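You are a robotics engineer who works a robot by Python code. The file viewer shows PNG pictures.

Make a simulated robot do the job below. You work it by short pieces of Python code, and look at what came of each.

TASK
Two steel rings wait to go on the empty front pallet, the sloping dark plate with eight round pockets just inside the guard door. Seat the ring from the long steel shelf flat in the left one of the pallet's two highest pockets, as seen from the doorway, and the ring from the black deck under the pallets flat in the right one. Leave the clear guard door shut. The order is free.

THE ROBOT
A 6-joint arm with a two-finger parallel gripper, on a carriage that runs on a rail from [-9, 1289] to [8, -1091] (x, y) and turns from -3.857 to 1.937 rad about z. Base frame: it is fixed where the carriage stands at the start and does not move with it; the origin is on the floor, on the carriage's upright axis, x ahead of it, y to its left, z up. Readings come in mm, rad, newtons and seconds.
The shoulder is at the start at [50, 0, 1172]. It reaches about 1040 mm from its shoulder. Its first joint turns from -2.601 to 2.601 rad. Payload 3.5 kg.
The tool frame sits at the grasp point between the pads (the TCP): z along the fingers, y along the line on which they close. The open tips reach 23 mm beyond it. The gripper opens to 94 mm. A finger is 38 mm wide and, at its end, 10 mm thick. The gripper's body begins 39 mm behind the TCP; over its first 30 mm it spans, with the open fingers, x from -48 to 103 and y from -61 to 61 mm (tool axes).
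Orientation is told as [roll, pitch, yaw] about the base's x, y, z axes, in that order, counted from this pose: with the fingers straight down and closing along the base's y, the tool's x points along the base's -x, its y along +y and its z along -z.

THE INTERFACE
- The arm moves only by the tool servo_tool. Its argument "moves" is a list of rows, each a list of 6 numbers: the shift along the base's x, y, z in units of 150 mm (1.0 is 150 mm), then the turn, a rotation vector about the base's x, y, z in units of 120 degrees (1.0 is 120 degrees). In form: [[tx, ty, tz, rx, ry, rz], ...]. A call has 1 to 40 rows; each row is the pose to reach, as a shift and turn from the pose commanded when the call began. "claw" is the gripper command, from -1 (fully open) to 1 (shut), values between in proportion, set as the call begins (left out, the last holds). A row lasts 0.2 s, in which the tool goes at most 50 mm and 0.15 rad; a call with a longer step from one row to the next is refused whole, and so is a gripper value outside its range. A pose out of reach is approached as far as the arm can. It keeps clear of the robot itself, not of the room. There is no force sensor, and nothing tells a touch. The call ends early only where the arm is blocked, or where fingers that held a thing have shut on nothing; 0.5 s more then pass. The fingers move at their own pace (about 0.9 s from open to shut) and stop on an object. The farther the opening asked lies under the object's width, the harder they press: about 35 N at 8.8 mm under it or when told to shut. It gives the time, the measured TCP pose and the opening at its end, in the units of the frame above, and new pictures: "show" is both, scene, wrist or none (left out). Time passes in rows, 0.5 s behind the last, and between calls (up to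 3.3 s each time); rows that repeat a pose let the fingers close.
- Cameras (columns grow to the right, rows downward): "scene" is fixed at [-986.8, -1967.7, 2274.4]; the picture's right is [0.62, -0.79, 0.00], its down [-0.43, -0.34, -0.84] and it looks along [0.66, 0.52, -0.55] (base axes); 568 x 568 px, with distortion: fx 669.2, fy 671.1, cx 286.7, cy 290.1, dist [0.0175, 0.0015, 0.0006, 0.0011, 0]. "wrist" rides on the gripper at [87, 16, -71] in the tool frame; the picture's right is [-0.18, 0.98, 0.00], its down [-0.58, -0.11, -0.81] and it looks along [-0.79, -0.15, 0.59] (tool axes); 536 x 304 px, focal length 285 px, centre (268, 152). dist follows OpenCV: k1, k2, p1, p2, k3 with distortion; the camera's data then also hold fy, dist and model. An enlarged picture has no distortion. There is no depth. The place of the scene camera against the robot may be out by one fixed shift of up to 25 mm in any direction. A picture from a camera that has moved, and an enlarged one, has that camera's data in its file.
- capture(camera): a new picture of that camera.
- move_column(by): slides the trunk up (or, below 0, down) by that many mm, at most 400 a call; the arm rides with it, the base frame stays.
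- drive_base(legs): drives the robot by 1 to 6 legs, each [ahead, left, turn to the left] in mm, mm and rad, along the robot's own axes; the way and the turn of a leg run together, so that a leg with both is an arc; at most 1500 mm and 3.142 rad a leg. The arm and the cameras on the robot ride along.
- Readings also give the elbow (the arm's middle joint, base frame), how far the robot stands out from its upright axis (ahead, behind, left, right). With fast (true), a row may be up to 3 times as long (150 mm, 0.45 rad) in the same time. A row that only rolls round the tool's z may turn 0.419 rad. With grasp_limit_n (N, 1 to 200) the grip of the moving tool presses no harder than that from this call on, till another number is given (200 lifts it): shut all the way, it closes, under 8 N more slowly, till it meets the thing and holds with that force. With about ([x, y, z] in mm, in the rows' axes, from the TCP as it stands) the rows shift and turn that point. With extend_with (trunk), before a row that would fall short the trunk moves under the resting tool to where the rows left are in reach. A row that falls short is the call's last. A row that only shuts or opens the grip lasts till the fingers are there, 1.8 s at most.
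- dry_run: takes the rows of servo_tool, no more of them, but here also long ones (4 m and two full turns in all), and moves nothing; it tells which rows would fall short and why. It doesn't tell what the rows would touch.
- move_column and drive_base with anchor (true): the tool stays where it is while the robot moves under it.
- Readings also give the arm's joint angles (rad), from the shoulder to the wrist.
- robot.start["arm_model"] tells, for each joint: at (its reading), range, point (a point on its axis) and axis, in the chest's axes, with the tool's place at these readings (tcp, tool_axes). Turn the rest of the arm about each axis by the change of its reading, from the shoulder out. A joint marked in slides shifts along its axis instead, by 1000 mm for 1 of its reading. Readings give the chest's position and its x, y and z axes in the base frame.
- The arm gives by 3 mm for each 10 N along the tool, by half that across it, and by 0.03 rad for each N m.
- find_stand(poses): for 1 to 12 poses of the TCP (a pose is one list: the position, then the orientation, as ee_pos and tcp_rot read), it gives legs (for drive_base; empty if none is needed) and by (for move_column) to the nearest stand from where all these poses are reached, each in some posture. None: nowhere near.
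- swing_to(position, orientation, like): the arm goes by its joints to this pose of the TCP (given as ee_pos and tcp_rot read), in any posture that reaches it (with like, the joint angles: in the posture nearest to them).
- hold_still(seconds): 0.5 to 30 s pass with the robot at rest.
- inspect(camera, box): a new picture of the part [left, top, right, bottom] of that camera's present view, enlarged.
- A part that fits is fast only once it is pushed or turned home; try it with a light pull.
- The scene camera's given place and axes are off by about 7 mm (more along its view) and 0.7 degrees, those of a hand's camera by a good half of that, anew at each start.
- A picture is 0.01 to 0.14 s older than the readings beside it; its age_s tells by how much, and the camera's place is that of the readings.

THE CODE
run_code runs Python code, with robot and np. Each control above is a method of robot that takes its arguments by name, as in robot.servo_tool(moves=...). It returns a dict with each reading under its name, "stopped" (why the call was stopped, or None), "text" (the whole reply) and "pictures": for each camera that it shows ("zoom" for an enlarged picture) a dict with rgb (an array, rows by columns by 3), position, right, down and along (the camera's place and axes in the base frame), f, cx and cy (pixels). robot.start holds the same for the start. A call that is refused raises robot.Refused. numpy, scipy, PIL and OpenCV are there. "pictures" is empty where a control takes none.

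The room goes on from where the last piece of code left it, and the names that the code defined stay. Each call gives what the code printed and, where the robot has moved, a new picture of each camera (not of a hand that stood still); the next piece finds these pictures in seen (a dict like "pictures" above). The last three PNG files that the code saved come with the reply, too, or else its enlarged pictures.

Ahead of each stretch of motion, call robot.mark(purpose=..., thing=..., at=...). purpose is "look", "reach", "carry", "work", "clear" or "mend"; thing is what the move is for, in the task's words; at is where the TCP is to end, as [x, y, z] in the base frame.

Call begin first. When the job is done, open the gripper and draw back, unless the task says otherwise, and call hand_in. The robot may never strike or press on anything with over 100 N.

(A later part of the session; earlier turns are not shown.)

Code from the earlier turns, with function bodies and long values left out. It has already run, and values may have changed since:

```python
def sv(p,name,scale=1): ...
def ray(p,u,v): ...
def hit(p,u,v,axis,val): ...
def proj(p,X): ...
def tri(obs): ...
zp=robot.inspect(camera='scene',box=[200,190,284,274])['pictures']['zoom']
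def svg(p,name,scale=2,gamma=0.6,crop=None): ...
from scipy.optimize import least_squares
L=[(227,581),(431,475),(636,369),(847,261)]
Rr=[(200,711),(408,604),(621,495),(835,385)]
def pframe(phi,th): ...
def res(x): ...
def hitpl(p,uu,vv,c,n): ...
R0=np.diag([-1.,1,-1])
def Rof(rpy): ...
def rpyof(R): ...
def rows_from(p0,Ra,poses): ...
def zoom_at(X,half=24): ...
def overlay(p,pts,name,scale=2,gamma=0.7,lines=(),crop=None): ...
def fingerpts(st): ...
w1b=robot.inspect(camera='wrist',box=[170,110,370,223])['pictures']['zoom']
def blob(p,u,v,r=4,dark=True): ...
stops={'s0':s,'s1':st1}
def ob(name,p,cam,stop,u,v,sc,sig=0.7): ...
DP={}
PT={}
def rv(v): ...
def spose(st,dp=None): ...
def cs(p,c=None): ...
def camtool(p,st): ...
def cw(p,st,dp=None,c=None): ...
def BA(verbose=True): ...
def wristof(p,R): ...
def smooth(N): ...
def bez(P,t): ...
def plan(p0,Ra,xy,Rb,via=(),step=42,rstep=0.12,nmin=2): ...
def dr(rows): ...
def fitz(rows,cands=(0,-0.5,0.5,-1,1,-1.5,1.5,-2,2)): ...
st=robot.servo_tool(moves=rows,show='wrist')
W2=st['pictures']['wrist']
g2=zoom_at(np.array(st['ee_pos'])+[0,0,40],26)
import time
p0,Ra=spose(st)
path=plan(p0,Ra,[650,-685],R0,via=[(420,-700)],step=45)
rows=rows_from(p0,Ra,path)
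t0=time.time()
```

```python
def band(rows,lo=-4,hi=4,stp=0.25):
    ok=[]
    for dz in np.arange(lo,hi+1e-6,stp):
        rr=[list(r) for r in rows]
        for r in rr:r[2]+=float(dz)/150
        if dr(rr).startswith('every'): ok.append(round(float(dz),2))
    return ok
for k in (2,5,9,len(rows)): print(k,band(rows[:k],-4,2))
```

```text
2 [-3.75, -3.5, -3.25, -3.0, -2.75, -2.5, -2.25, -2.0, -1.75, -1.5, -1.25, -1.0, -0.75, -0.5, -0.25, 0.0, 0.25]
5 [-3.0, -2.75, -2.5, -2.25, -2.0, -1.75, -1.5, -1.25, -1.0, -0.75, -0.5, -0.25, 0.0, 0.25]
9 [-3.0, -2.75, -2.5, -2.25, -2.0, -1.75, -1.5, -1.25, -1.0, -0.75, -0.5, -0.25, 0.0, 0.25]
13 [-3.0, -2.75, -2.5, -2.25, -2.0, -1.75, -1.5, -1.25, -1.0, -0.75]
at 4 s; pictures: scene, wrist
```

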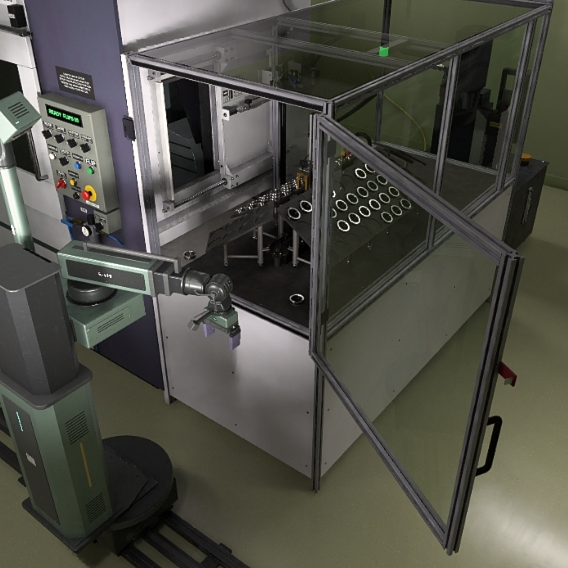

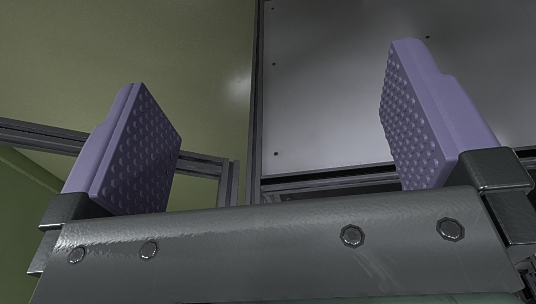

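```python
def fitz(rows,lo=-4,hi=4):
    ok=band(rows,lo,hi)
    if not ok: print('NO DZ',dr(rows)); return None
    dz=float((ok[0]+ok[-1])/2); print('dz',ok[0],ok[-1],len(ok),dz)
    rr=[list(r) for r in rows]
    for r in rr:r[2]+=dz/150
    return rr
rows=fitz(rows)
robot.mark(purpose='reach',thing='ring from the black deck',at=[650,-685,1000])
st=robot.servo_tool(moves=rows,show='wrist');print(st['text']);st3=st;stops['s3']=st;W3=st['pictures']['wrist']
g3=zoom_at(np.array(st['ee_pos'])+[0,0,40],24)
svg(W3,'a.png',3);svg(g3,'b.png')
```

```text
dz -3.0 -0.75 10 -1.875
time_s: 6.7
ee_pos: [647.2, -687.4, 999.9]
tcp_rot: [0.002, 0.0, 0.002]
finger_gap: 94.0
joint angles: [0.483, 0.0, 0.136, 0.136, 0.002, -1.573, -0.492]
elbow: [559.8, -642.9, 1172.4]
joints allow a turn about the tool's z of: [3.491, -2.443]
trunk travel left (down, up): [-697.0, 273.0]
robot x, y, heading: [4.3, -367.9, -0.006]
stands out: [697.0, 287.0, 1871.0, 932.0]
chest position: [3.1, -370.3, 1171.1]
chest axes: [[1.0, -0.0065, 0.0001], [0.0065, 1.0, 0.0], [-0.0001, 0.0, 1.0]]
at 7 s; pictures: scene, wrist, a.png, b.png
```

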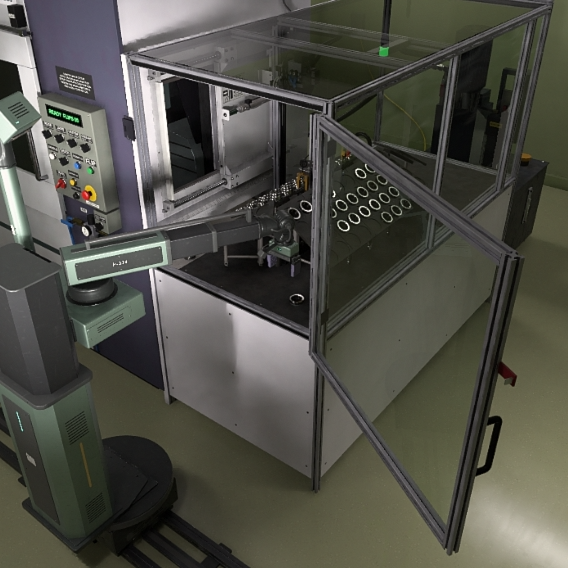

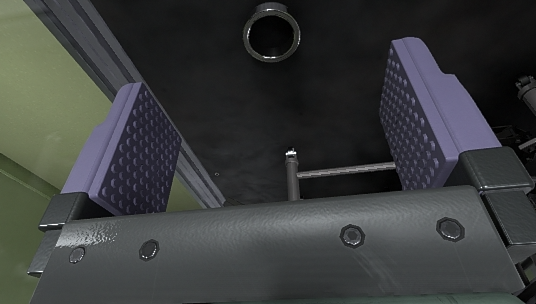

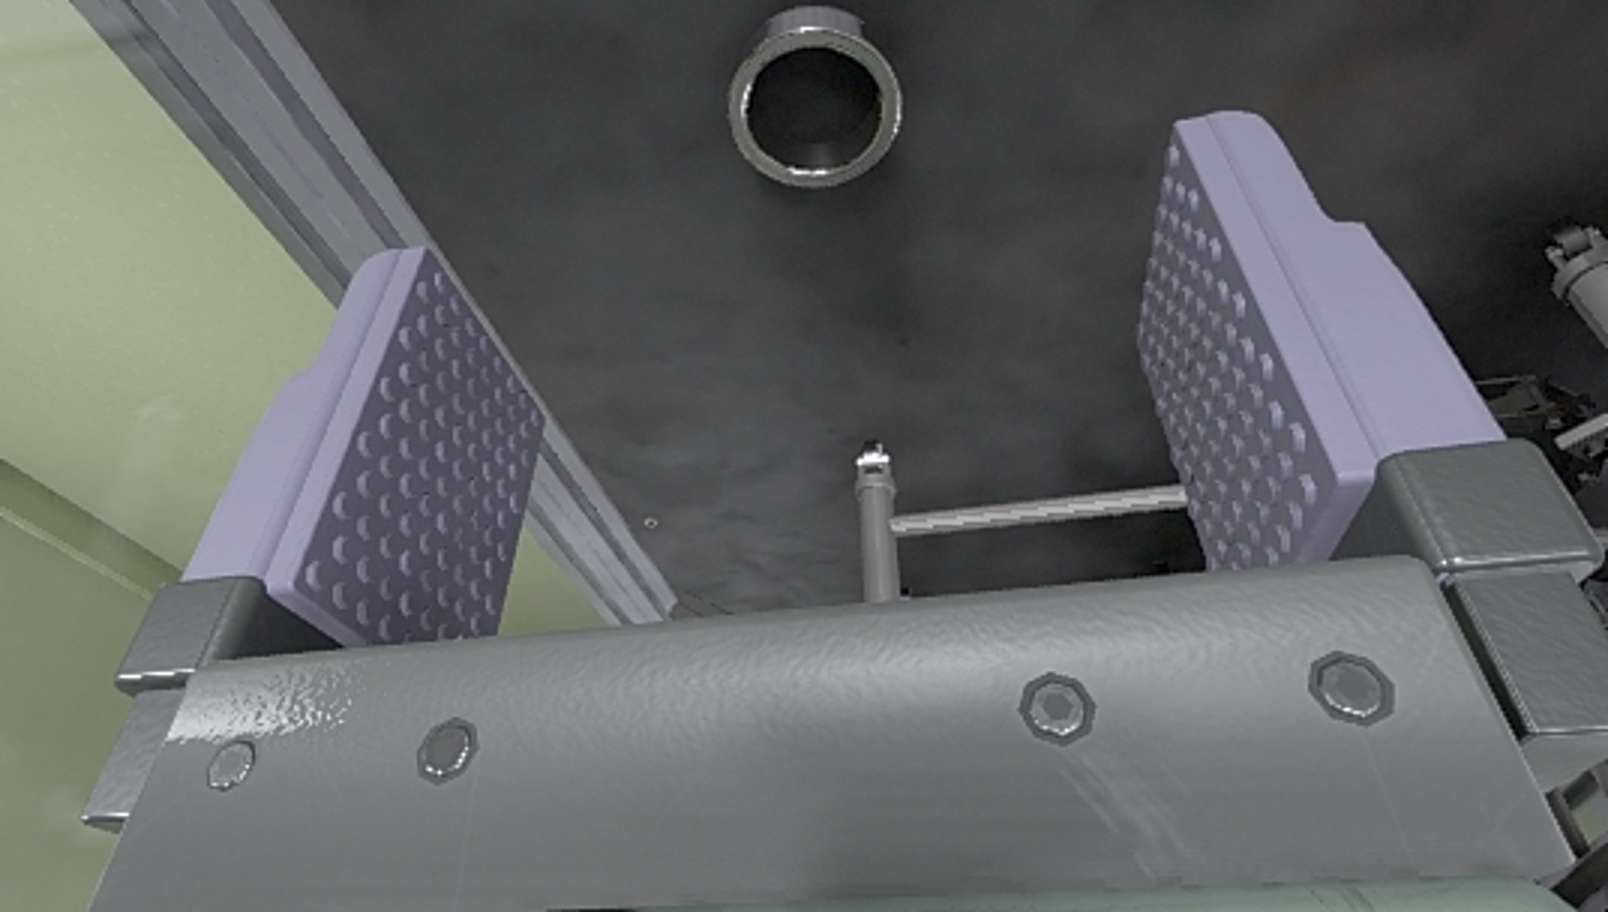

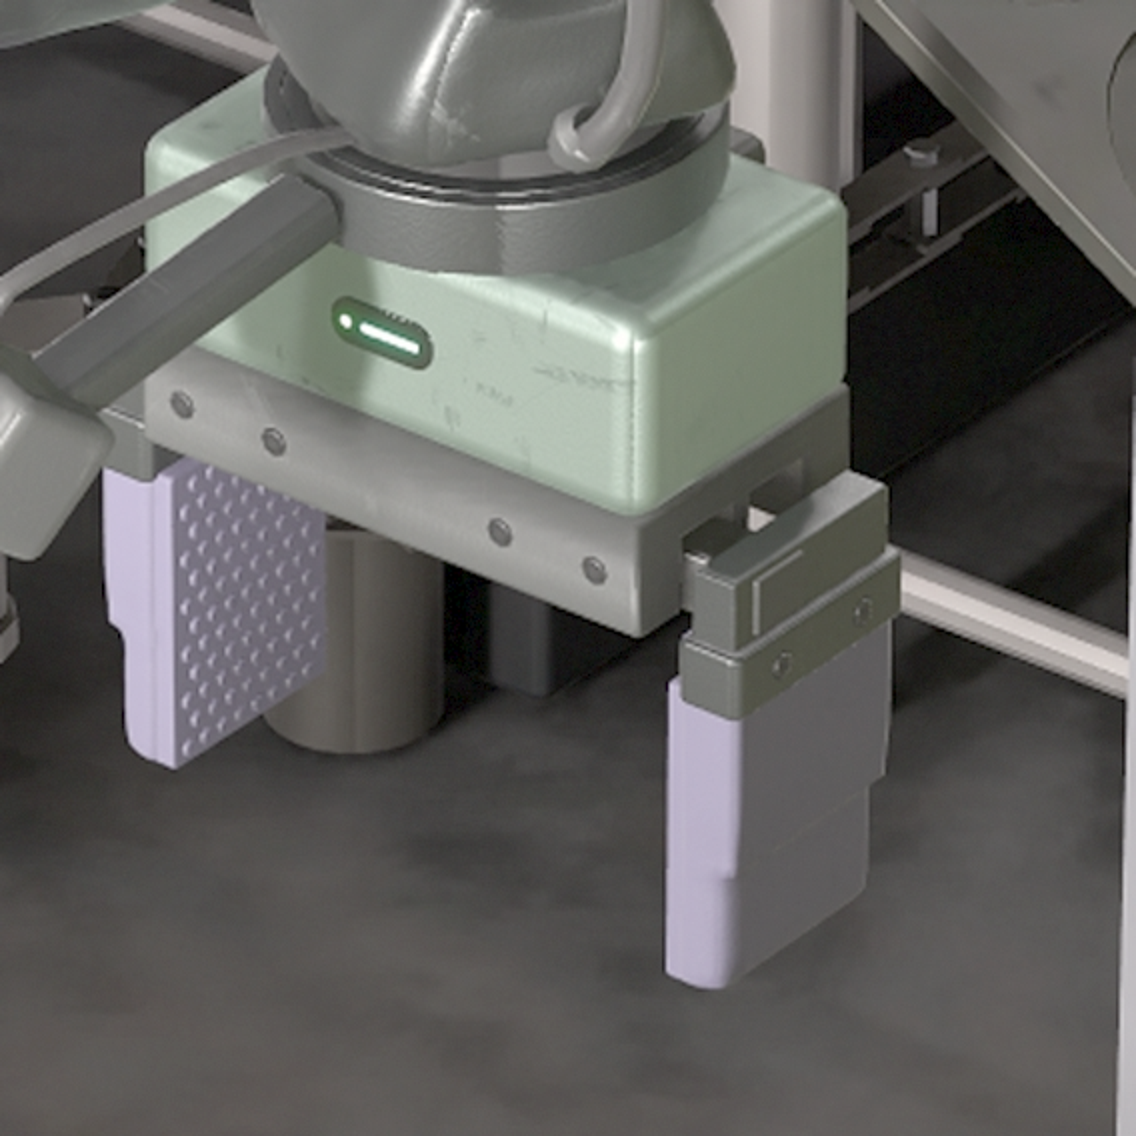

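```python
w3a=robot.inspect(camera='wrist',box=[212,0,332,68])['pictures']['zoom']
w3b=robot.inspect(camera='wrist',box=[416,60,536,128])['pictures']['zoom']
r2z=robot.inspect(camera='scene',box=[282,285,312,315])['pictures']['zoom']
svg(w3a,'a.png',3);svg(r2z,'b.png');svg(w3b,'c.png',2)
```

```text
at 7 s; pictures: a.png, b.png, c.png
```

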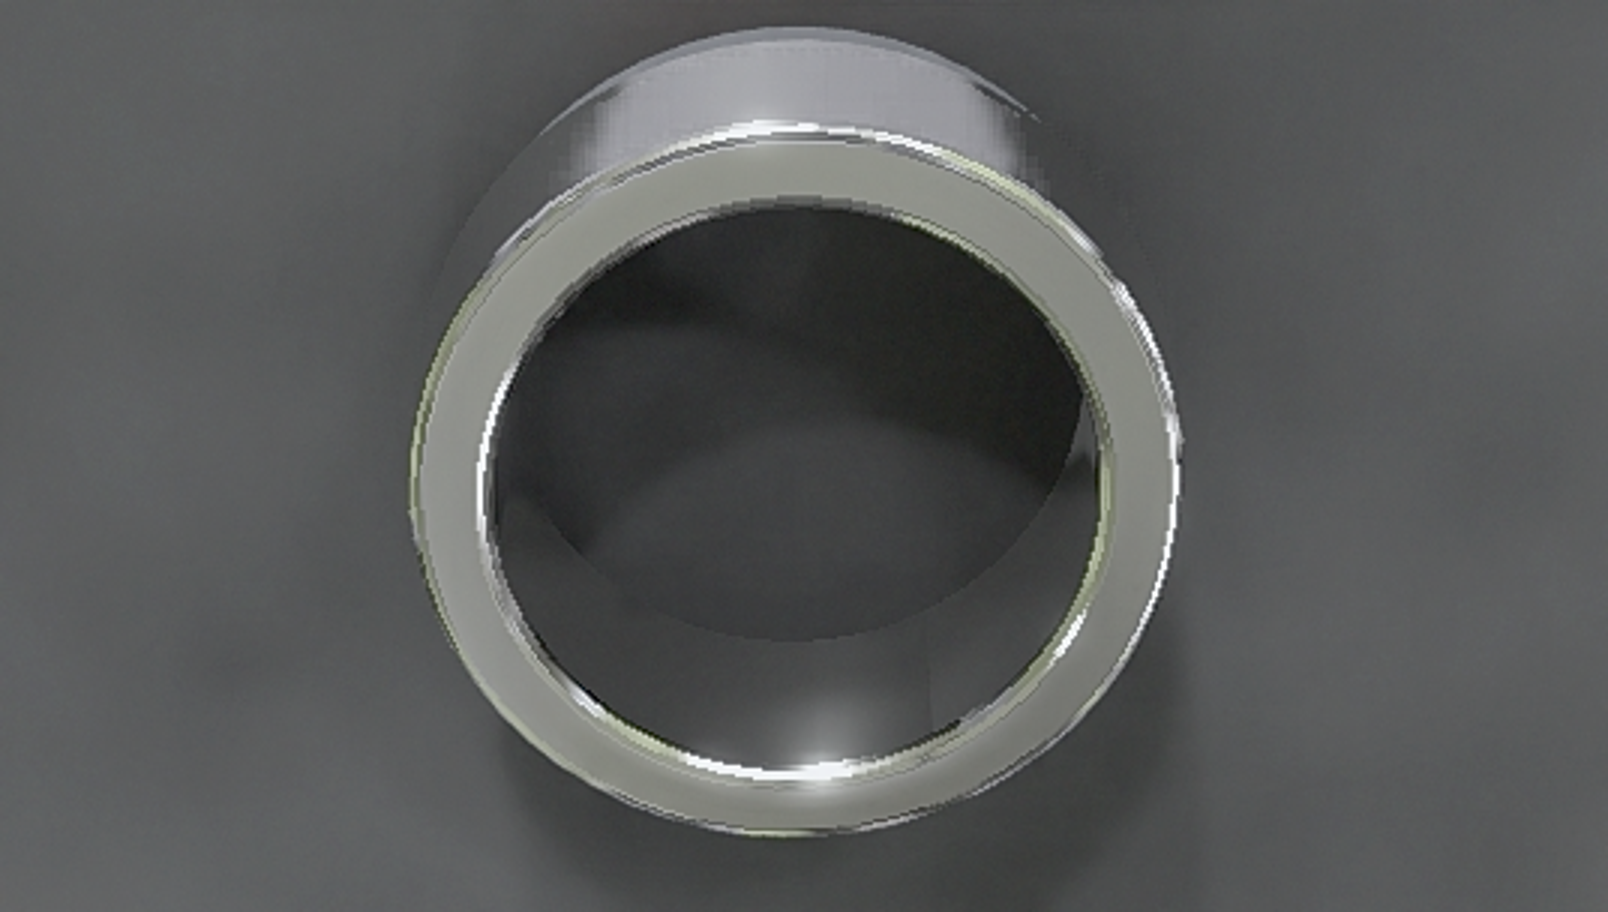

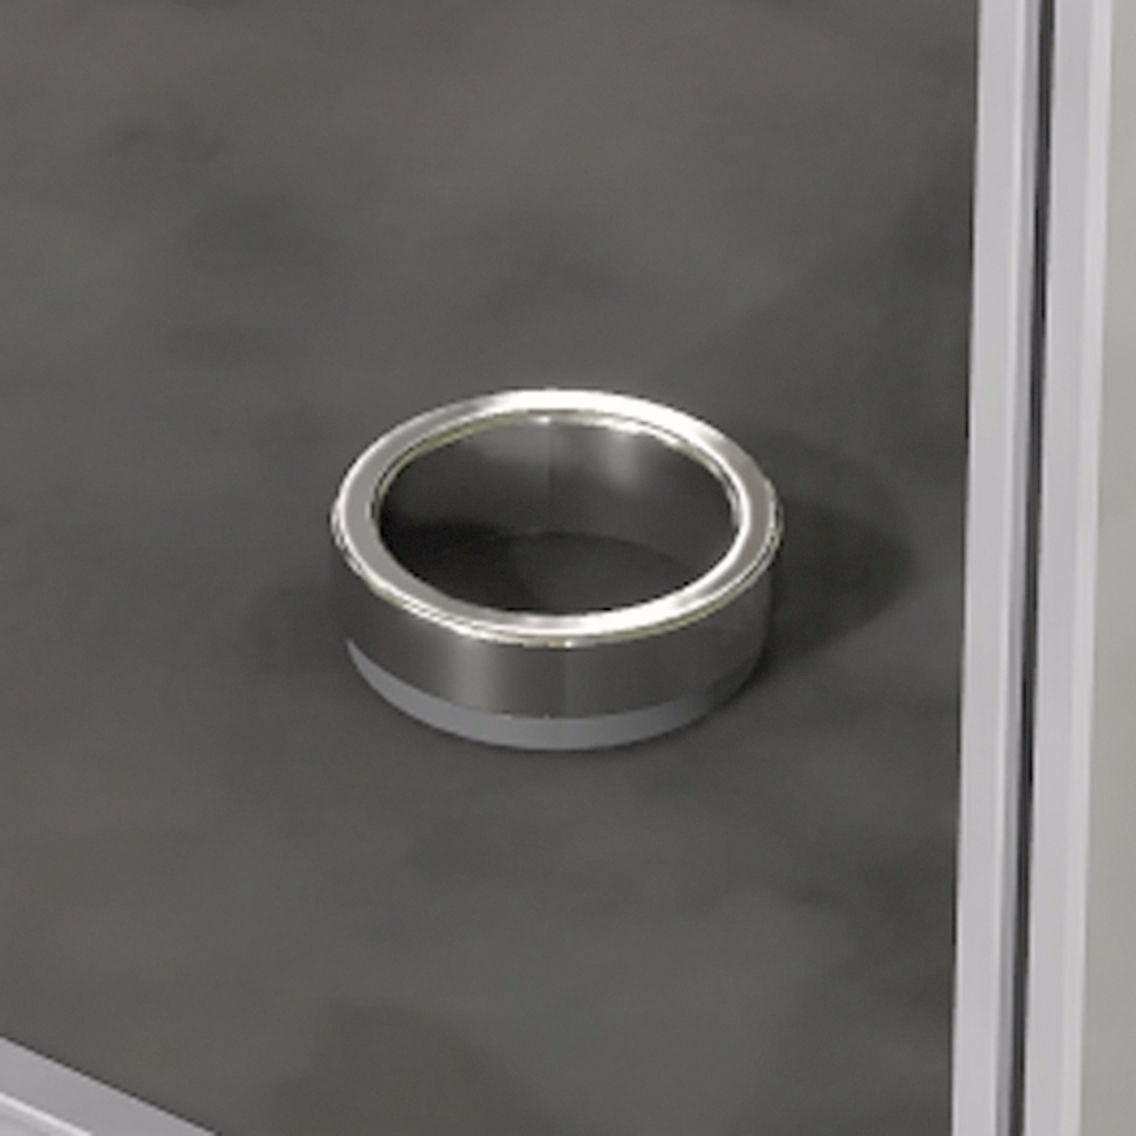

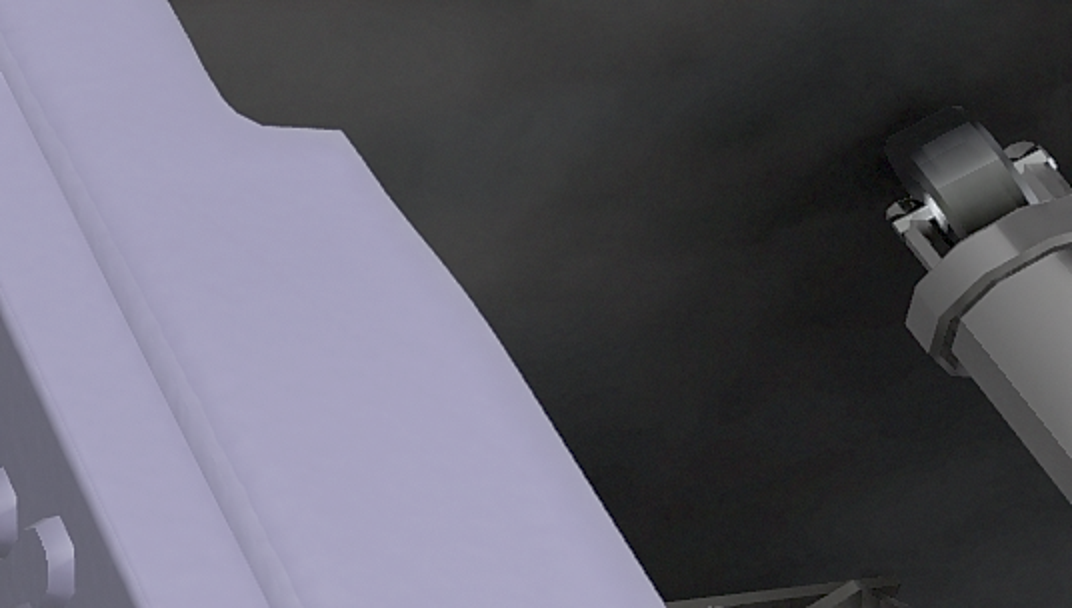

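```python
def circ(p,pts,sc,c0,nn=np.array([0,0,1.])):
    nn=np.array(nn,float);c0=np.array(c0,float)
    e1=np.cross(nn,[0,1,0.]);e1/=np.linalg.norm(e1);e2=np.cross(nn,e1)
    X=np.array([hitpl(p,a/sc,b/sc,c0,nn) for a,b in pts])-c0;q=np.stack([X@e1,X@e2],1)
    f=least_squares(lambda x:np.linalg.norm(q-x[:2],axis=1)-x[2],[*q.mean(0),25]);C=c0+f.x[0]*e1+f.x[1]*e2
    return C,f.x[2],proj(p,C)[0],np.abs(f.fun).max()
def circle(C,r,nn=np.array([0,0,1.])):
    nn=np.array(nn,float);e1=np.cross(nn,[0,1,0.]);e1/=np.linalg.norm(e1);e2=np.cross(nn,e1);t=np.linspace(0,2*np.pi,73)[:,None]
    return np.array(C)+r*(np.cos(t)*e1+np.sin(t)*e2)
ca=circ(cw(w3a,st3),[(422,490),(1170,480),(795,141),(795,829)],3,[720,-690,815]);print(ca)
cb=circ(cs(r2z),[(340,515),(774,515),(555,391),(560,634)],2,[720,-690,815]);print(cb)
ob('R2',w3a,'w','s3',*ca[2],1,1.5);ob('R2',r2z,'s',None,*cb[2],1,1.5)
for nme,uv in dict(t_A=(177,768),t_B=(669,1025),t_D=(356,644),t_s1=(562,621),t_s2=(468,574),t_s3=(240,458),t_s4=(148,411)).items(): ob(nme,g2,'s','s2',*uv,2,1)
for nme,uv in dict(t_A=(176,769),t_B=(667,972),t_D=(329,668),t_s1=(594,570),t_s2=(500,532),t_s3=(273,441),t_s4=(182,404)).items(): ob(nme,g3,'s','s3',*uv,2,1)
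for nme,uv in dict(BR=(818,25),CR=(822,192),TR=(828,461),CM=(1283,111)).items(): ob(nme,W2,'w','s2',*uv,3,0.5)
ob('TR',w1b,'w','s1',701,351,2)
ob('WH',w3b,'w','s3',966,182,2,3);ob('WH',zp,'s',None,820,1019,2,1)
BA()
c2=PT['R2']
print(circ(cw(w3a,st3,DP['s3']),[(422,490),(1170,480),(795,141),(795,829)],3,c2),circ(cs(r2z),[(340,515),(774,515),(555,391),(560,634)],2,c2))
def ringlines(C,nn=np.array([0,0,1.]),R=28,H=20,h=13.5,r=26.5,ri=22): return [circle(C-nn*0.8,R,nn),circle(C-nn*h,R,nn),circle(C-nn*H,r,nn),circle(C-nn*H,ri,nn)]
overlay(cw(w3a,st3,DP['s3']),[c2],'a.png',3,lines=ringlines(c2));overlay(cs(r2z),[c2],'b.png',2,lines=ringlines(c2))
```

```text
(array([ 718.209, -696.643,  815.   ]), np.float64(26.98911767305418), array([265.282, 170.684]), np.float64(0.0049082626381604655))
(array([ 722.526, -692.2  ,  815.   ]), np.float64(26.602729334764614), array([278.892, 255.958]), np.float64(0.0043666770848034275))
scene [  8.642  -0.027 -23.447] [-1.523 -0.721 -2.244] sd [2.535 2.938 3.354] [1.306 1.421 1.079]
wrist [-4.266  0.198  3.218] [-5.074  5.676  2.883] sd [0.292 0.201 0.573] [1.491 1.64  1.663]
tool [ 18.698  47.69   22.918  26.425  39.374  21.619 -48.154] cost 19.344416517588414 90
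BL [579.577 -71.318 119.335] [4.484 4.549 6.031]
BM [ 582.133 -466.369  120.819] [2.843 2.366 3.824]
BR [ 585.952 -852.987  118.834] [2.143 1.593 2.777]
CL [579.904 -70.809 418.933] [4.432 4.231 4.968]
CM [ 582.062 -466.445  419.919] [2.166 1.769 2.52 ]
CR [ 585.218 -853.337  419.649] [1.717 1.212 1.94 ]
FL [ 579.399 -910.967   -0.085] [2.115 1.739 1.781]
R2 [ 715.039 -696.192  819.433] [0.847 0.689 0.986]
TM [ 581.846 -466.225  719.846] [1.903 1.358 1.697]
TR [ 586.961 -854.07   718.784] [9.36  1.289 6.185]
WH [ 828.348 -421.896  808.429] [8.421 7.451 7.222]
(array([ 715.116, -696.233,  819.433]), np.float64(26.467284628127747), array([265.283, 170.653]), np.float64(0.013092534723952554)) (array([ 714.874, -696.194,  819.433]), np.float64(26.450127132857084), array([278.896, 255.96 ]), np.float64(0.01123204684806467))
at 7 s; pictures: a.png, b.png
```

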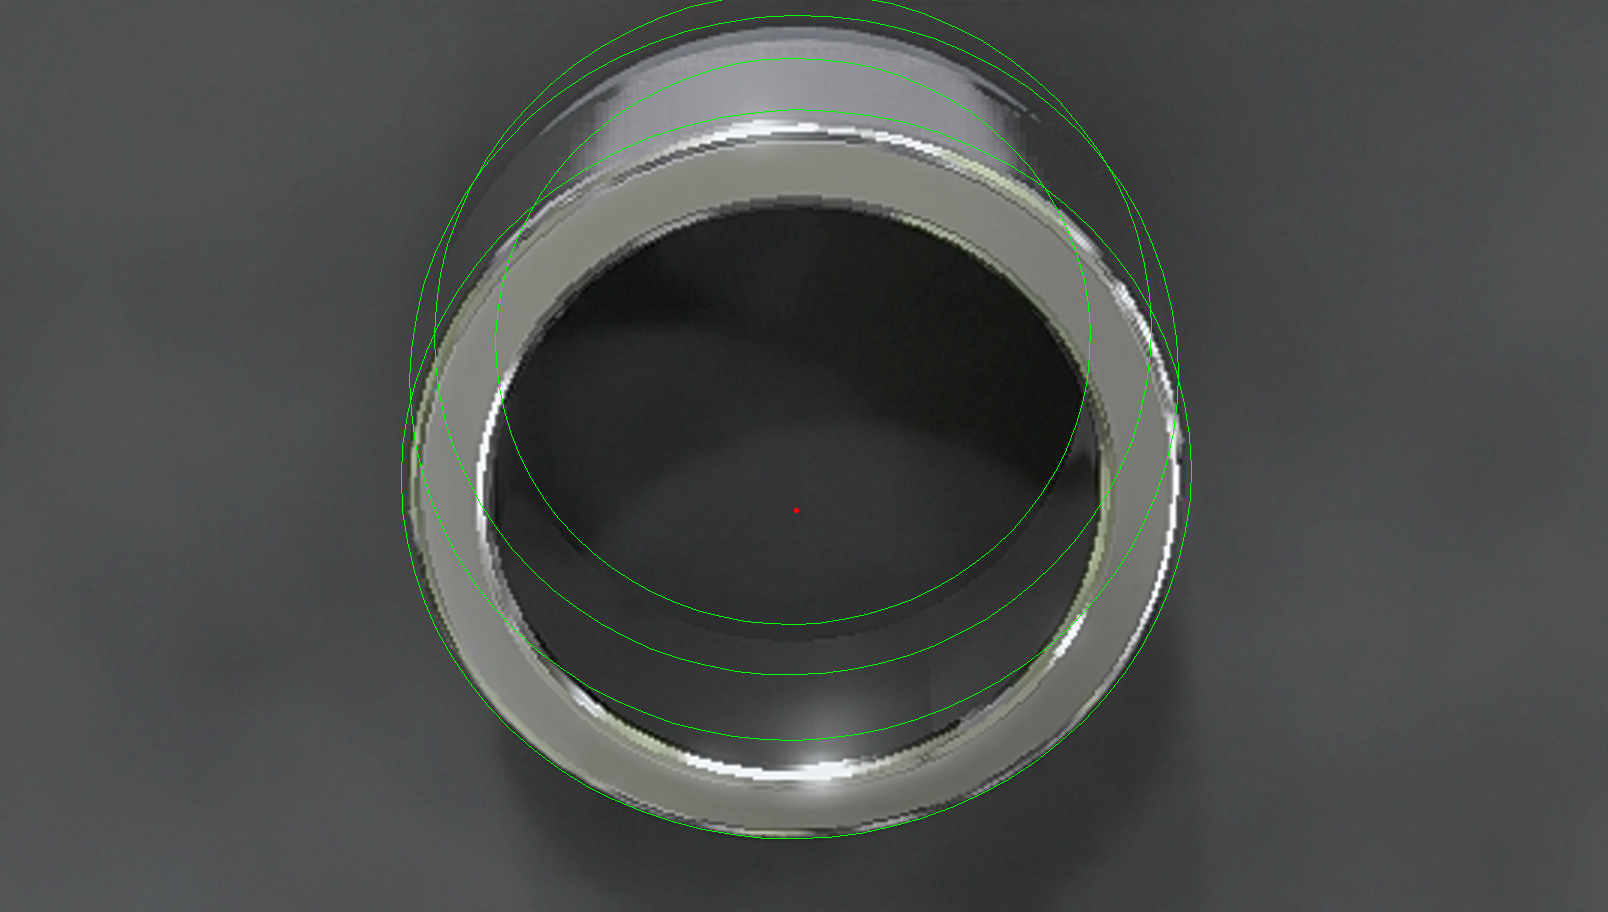

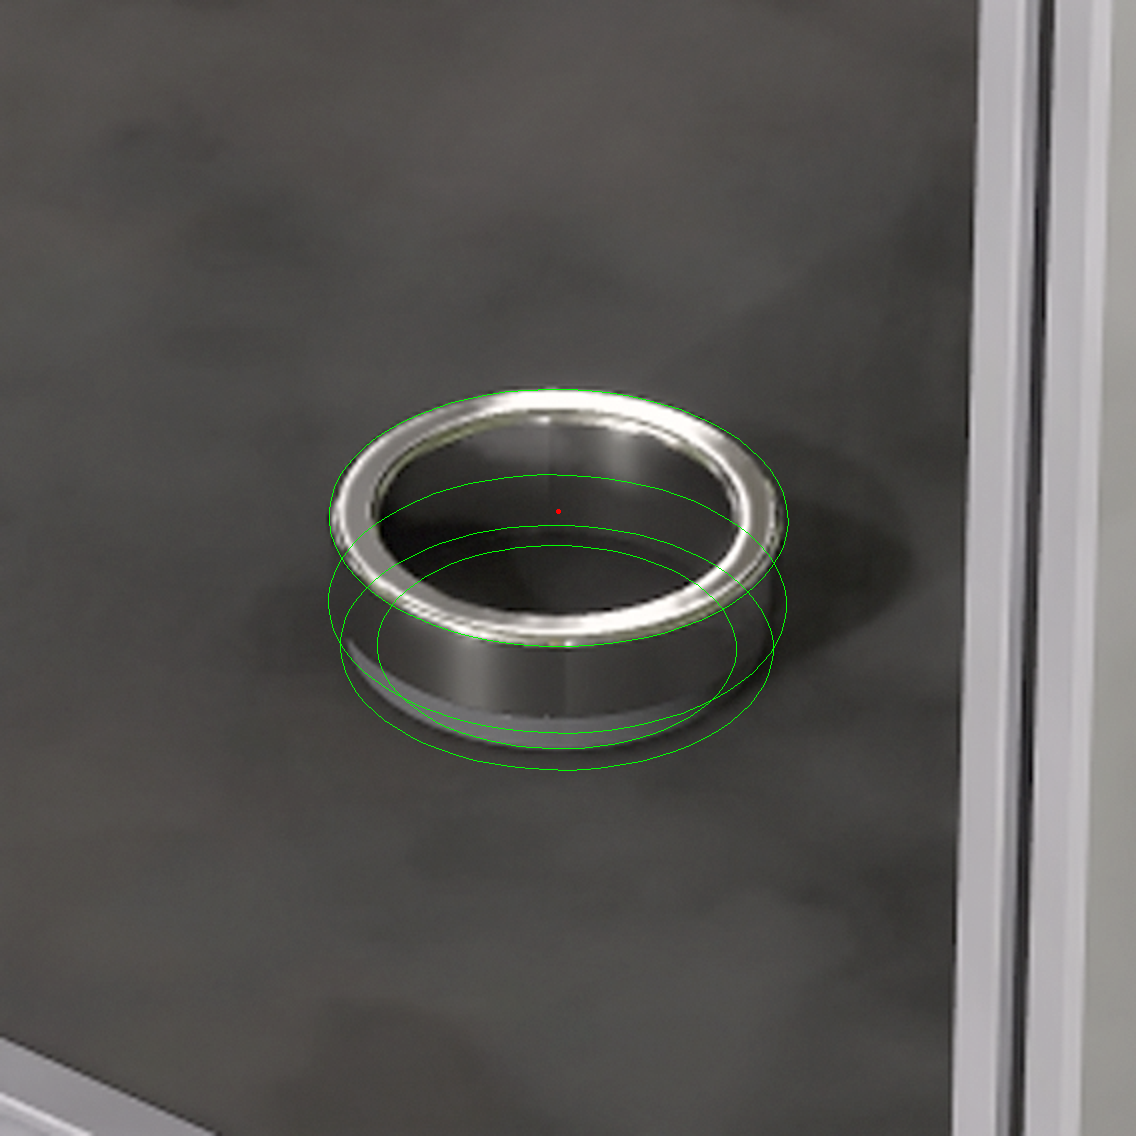

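```python
zpc=cs(zp)
w1=hit(zpc,354/2,1014/2,2,801+9); w2=hit(zpc,820/2,1019/2,2,801+9);print(w1,w2)
def res(x):
    c=x[:3];u,w,n=pframe(x[3],x[4]);r=[]
    for i in range(4):
        r+=list(proj(zpc,c+u*x[5]*(i-1.5)+w*x[6]/2)[0]*2-L[i]); r+=list(proj(zpc,c+u*x[5]*(i-1.5)-w*x[6]/2)[0]*2-Rr[i])
    r+=[(c-w1)@w,(c-w2)@w]
    return r
f=least_squares(res,[850,-330,950,-0.9,0.5,70,70]);print(f.x,np.abs(f.fun).max());PAL=f.x.copy()
def pocket(i,side,x=None):
    x=PAL if x is None else x;u,w,n=pframe(x[3],x[4]);return x[:3]+u*x[5]*(i-1.5)+side*w*x[6]/2
u,w,n=pframe(*PAL[3:5]);print(pocket(3,1),pocket(3,-1),n)
ls=[]
for i in range(4):
    for sd in(1,-1): ls+=[circle(pocket(i,sd),32.5,n),circle(pocket(i,sd)-4*n,32.5,n)]
overlay(zpc,[],'a.png',5,lines=ls[8:14],crop=(250,60,520,300))
```

```text
[ 740.274 -309.756  810.   ] [ 826.322 -424.063  810.   ]
[ 775.663 -356.893  993.493   -0.92     0.522   72.921   80.021] 1.0252897251341437
[ 864.972 -408.062 1047.997] [ 801.329 -456.57  1047.997] [-0.302  0.396  0.867]
at 7 s; pictures: a.png
```

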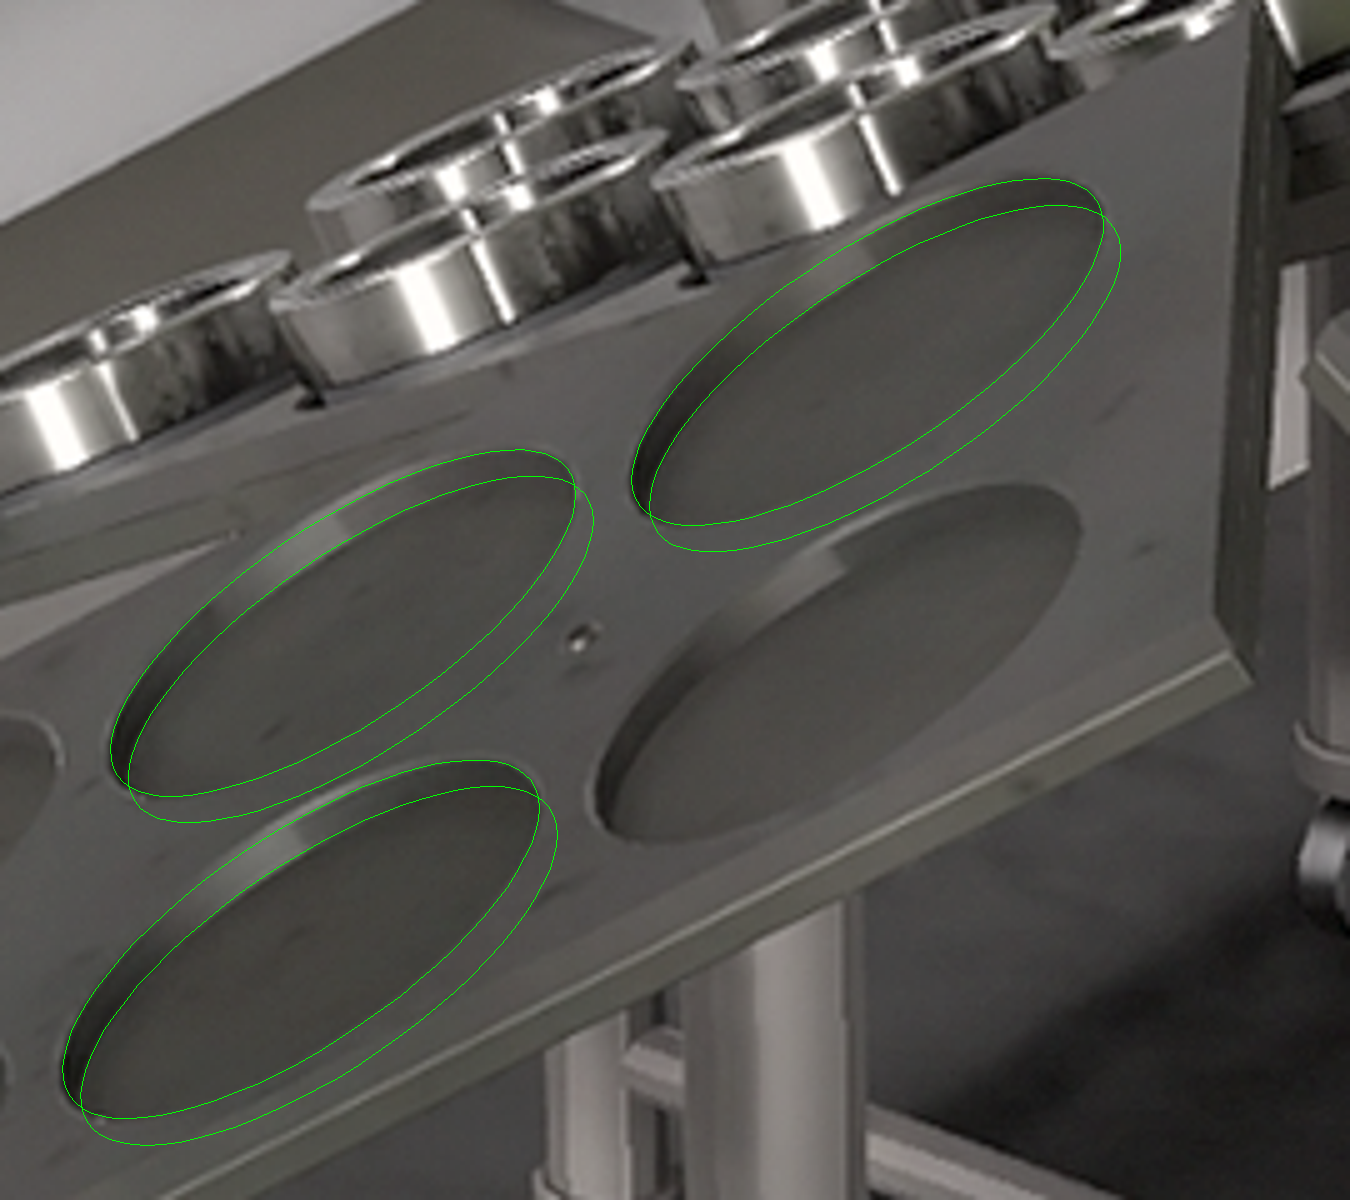

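```python
def go(xy,Rb,via=(),step=45,nmin=2,**kw):
    global st
    p0,Ra=spose(st); rows=fitz(rows_from(p0,Ra,plan(p0,Ra,xy,Rb,via=via,step=step,nmin=nmin)))
    st=robot.servo_tool(moves=rows,**kw); brief(st); return st
def brief(st):
    print({k:st[k] for k in('stopped','time_s','ee_pos','tcp_rot','finger_gap','joint angles','chest position')})
    for l in st['text'].split('\n'):
        if any(q in l for q in('reach','block','stop','bump')): print('!!',l)
def col(by,**kw):
    global st
    st=robot.move_column(by=float(by),**kw); brief(st); return st
robot.mark(purpose='reach',thing='ring from the black deck',at=[715,-696,831])
go([715,-696.2],R0,nmin=3)
if np.linalg.norm(np.array(st['ee_pos'][:2])-[715,-696.2])<5:
    col(831.5-999.7)
    W4=robot.capture(camera='wrist')['pictures']['wrist'];st4=st
    g4=zoom_at(np.array(st['ee_pos'])+[0,0,20],24)
    RG=dict(R=27.3,H=18,h=11.5,r=25.5,ri=21.5)
    overlay(cw(W4,st),[c2],'a.png',3,lines=ringlines(c2,**RG)[:1]);overlay(cs(g4),fingerpts(st),'b.png')
```

```text
dz -3.0 0.75 16 -1.125
{'stopped': None, 'time_s': 7.9, 'ee_pos': [717.9, -694.2, 999.1], 'tcp_rot': [0.002, 0.0, 0.002], 'finger_gap': 94.0, 'joint angles': [0.447, 0.0, 0.169, 0.169, 0.002, -1.573, -0.456], 'chest position': [3.3, -370.3, 1171.1]}
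{'stopped': None, 'time_s': 10.2, 'ee_pos': [717.7, -694.1, 830.9], 'tcp_rot': [0.002, 0.0, 0.002], 'finger_gap': 94.0, 'joint angles': [0.447, 0.0, 0.169, 0.169, 0.002, -1.571, -0.456], 'chest position': [3.8, -370.8, 1004.1]}
at 10 s; pictures: scene, wrist, a.png, b.png
```

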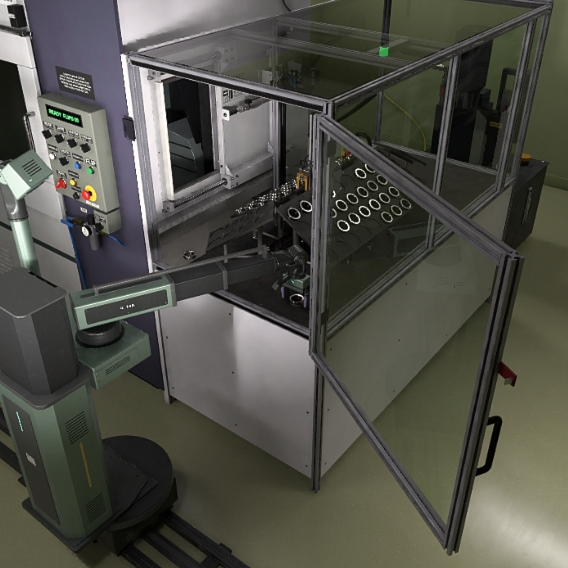

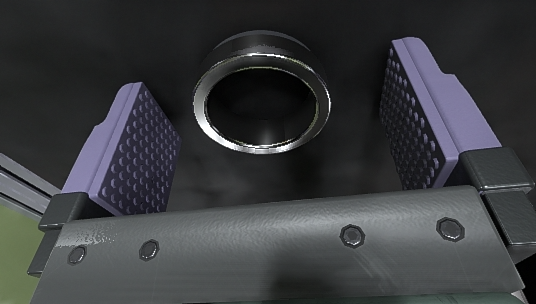

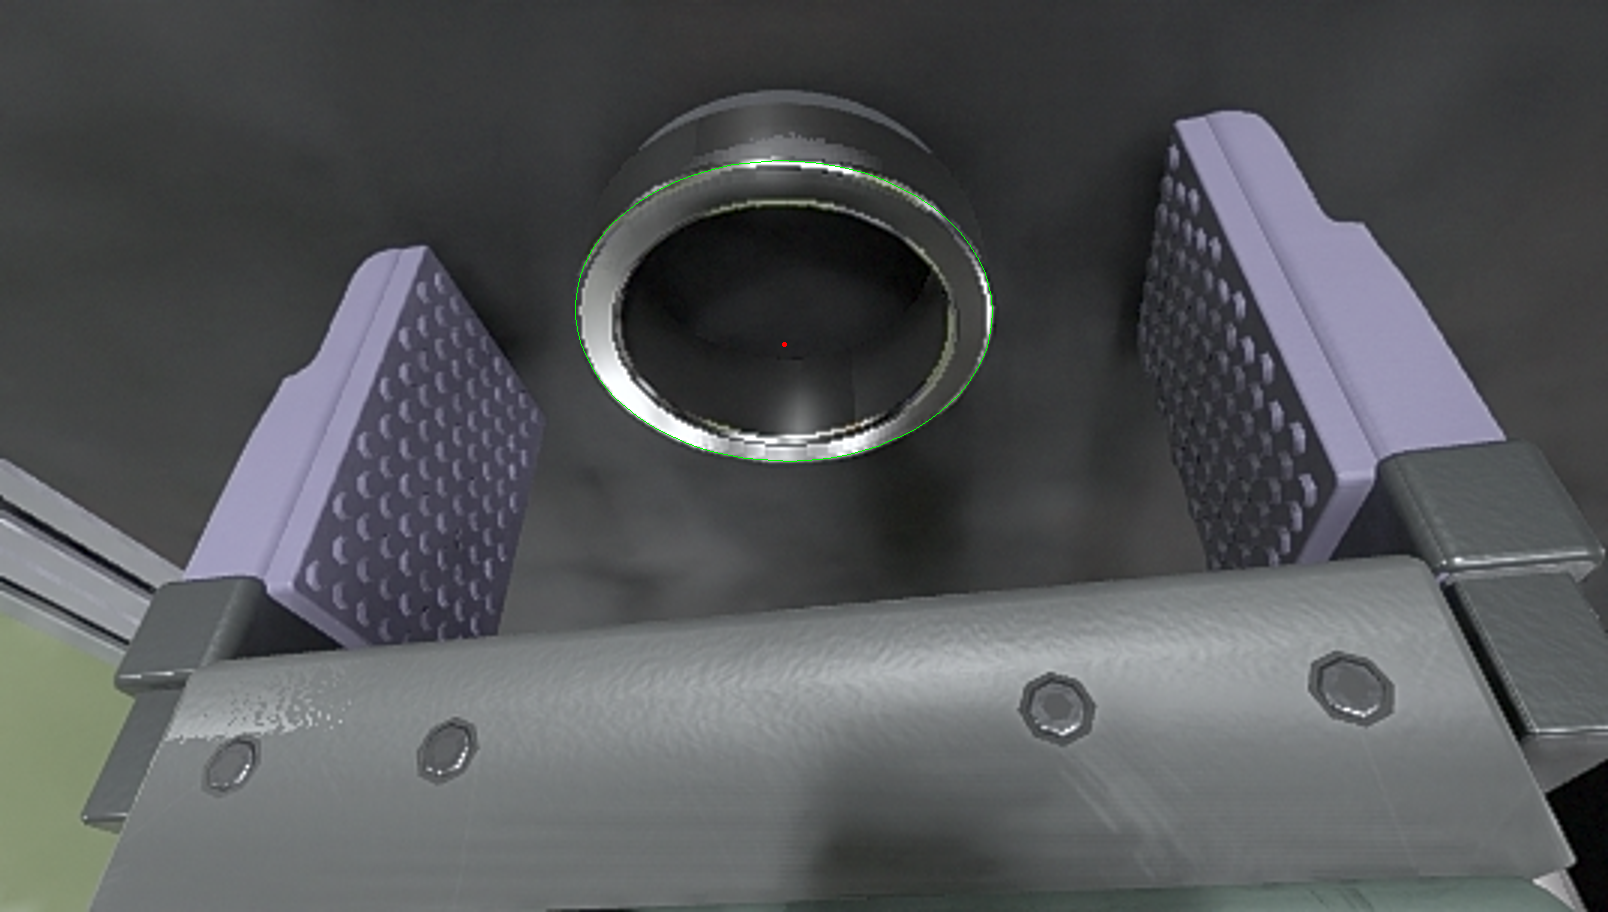

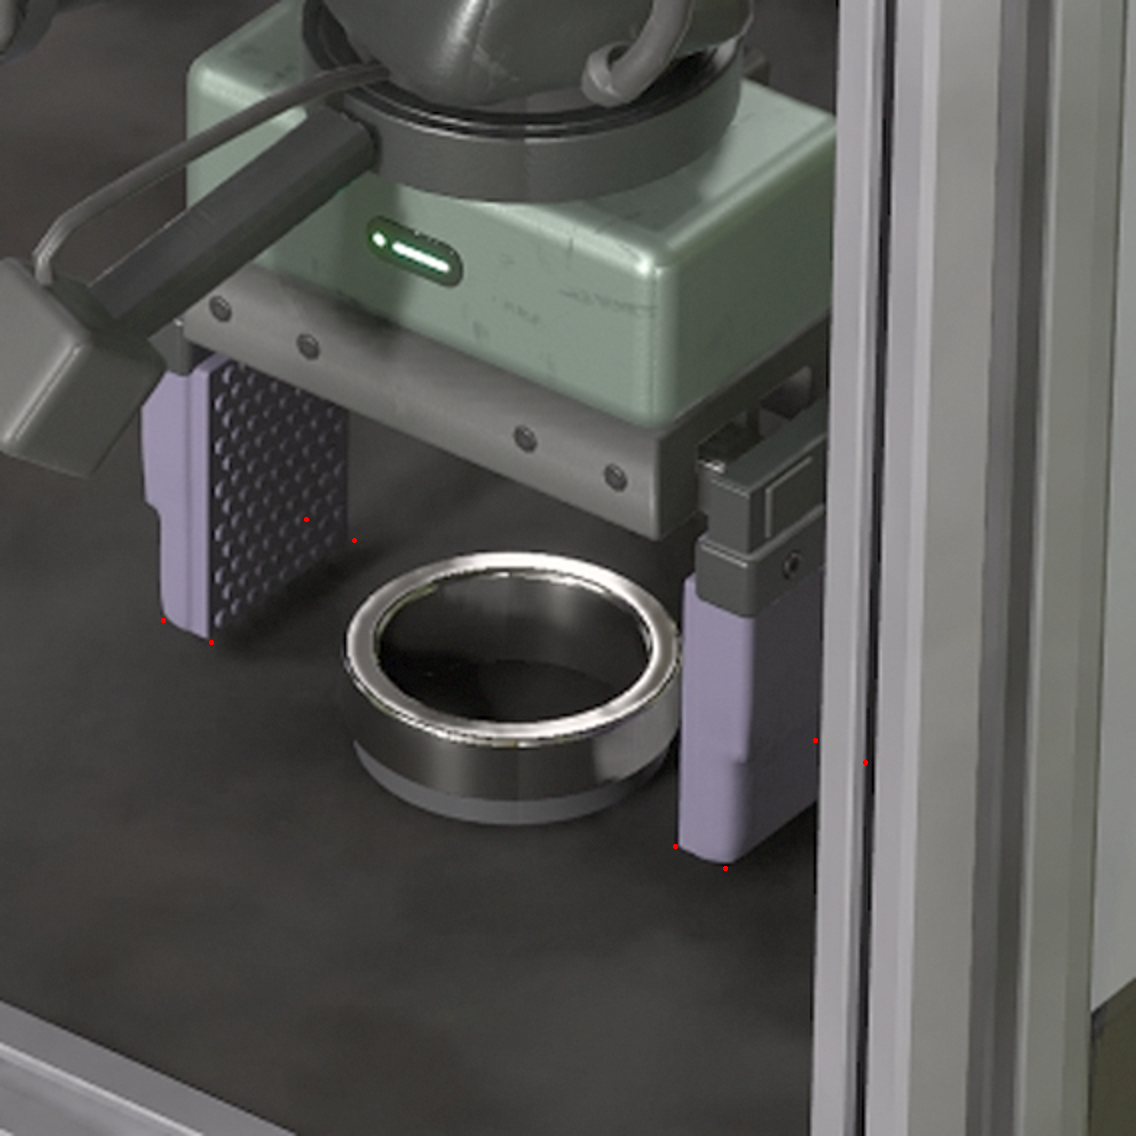

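```python
stops['s4']=st4
robot.mark(purpose='reach',thing='ring from the black deck',at=[715,-696,831])
rows=fitz([[-2.7/150,-2.1/150,0,0,0,0]]*3)
st=robot.servo_tool(moves=rows,claw=1,show='wrist');brief(st);W5=st['pictures']['wrist'];st5=st
w5=robot.inspect(camera='wrist',box=[130,15,410,174])['pictures']['zoom']
g5=zoom_at(np.array(st['ee_pos'])+[0,0,20],24)
overlay(cw(w5,st),[c2],'a.png',3,lines=ringlines(c2,**RG)[:1]);overlay(cs(g5),fingerpts(st),'b.png',lines=ringlines(c2,**RG)[:3])
```

```text
dz -2.5 2.25 20 -0.125
{'stopped': None, 'time_s': 11.7, 'ee_pos': [714.6, -695.7, 832.3], 'tcp_rot': [0.002, 0.0, 0.002], 'finger_gap': 54.1, 'joint angles': [0.45, 0.0, 0.169, 0.169, 0.002, -1.571, -0.459], 'chest position': [3.9, -370.9, 1004.2]}
at 12 s; pictures: scene, wrist, a.png, b.png
```

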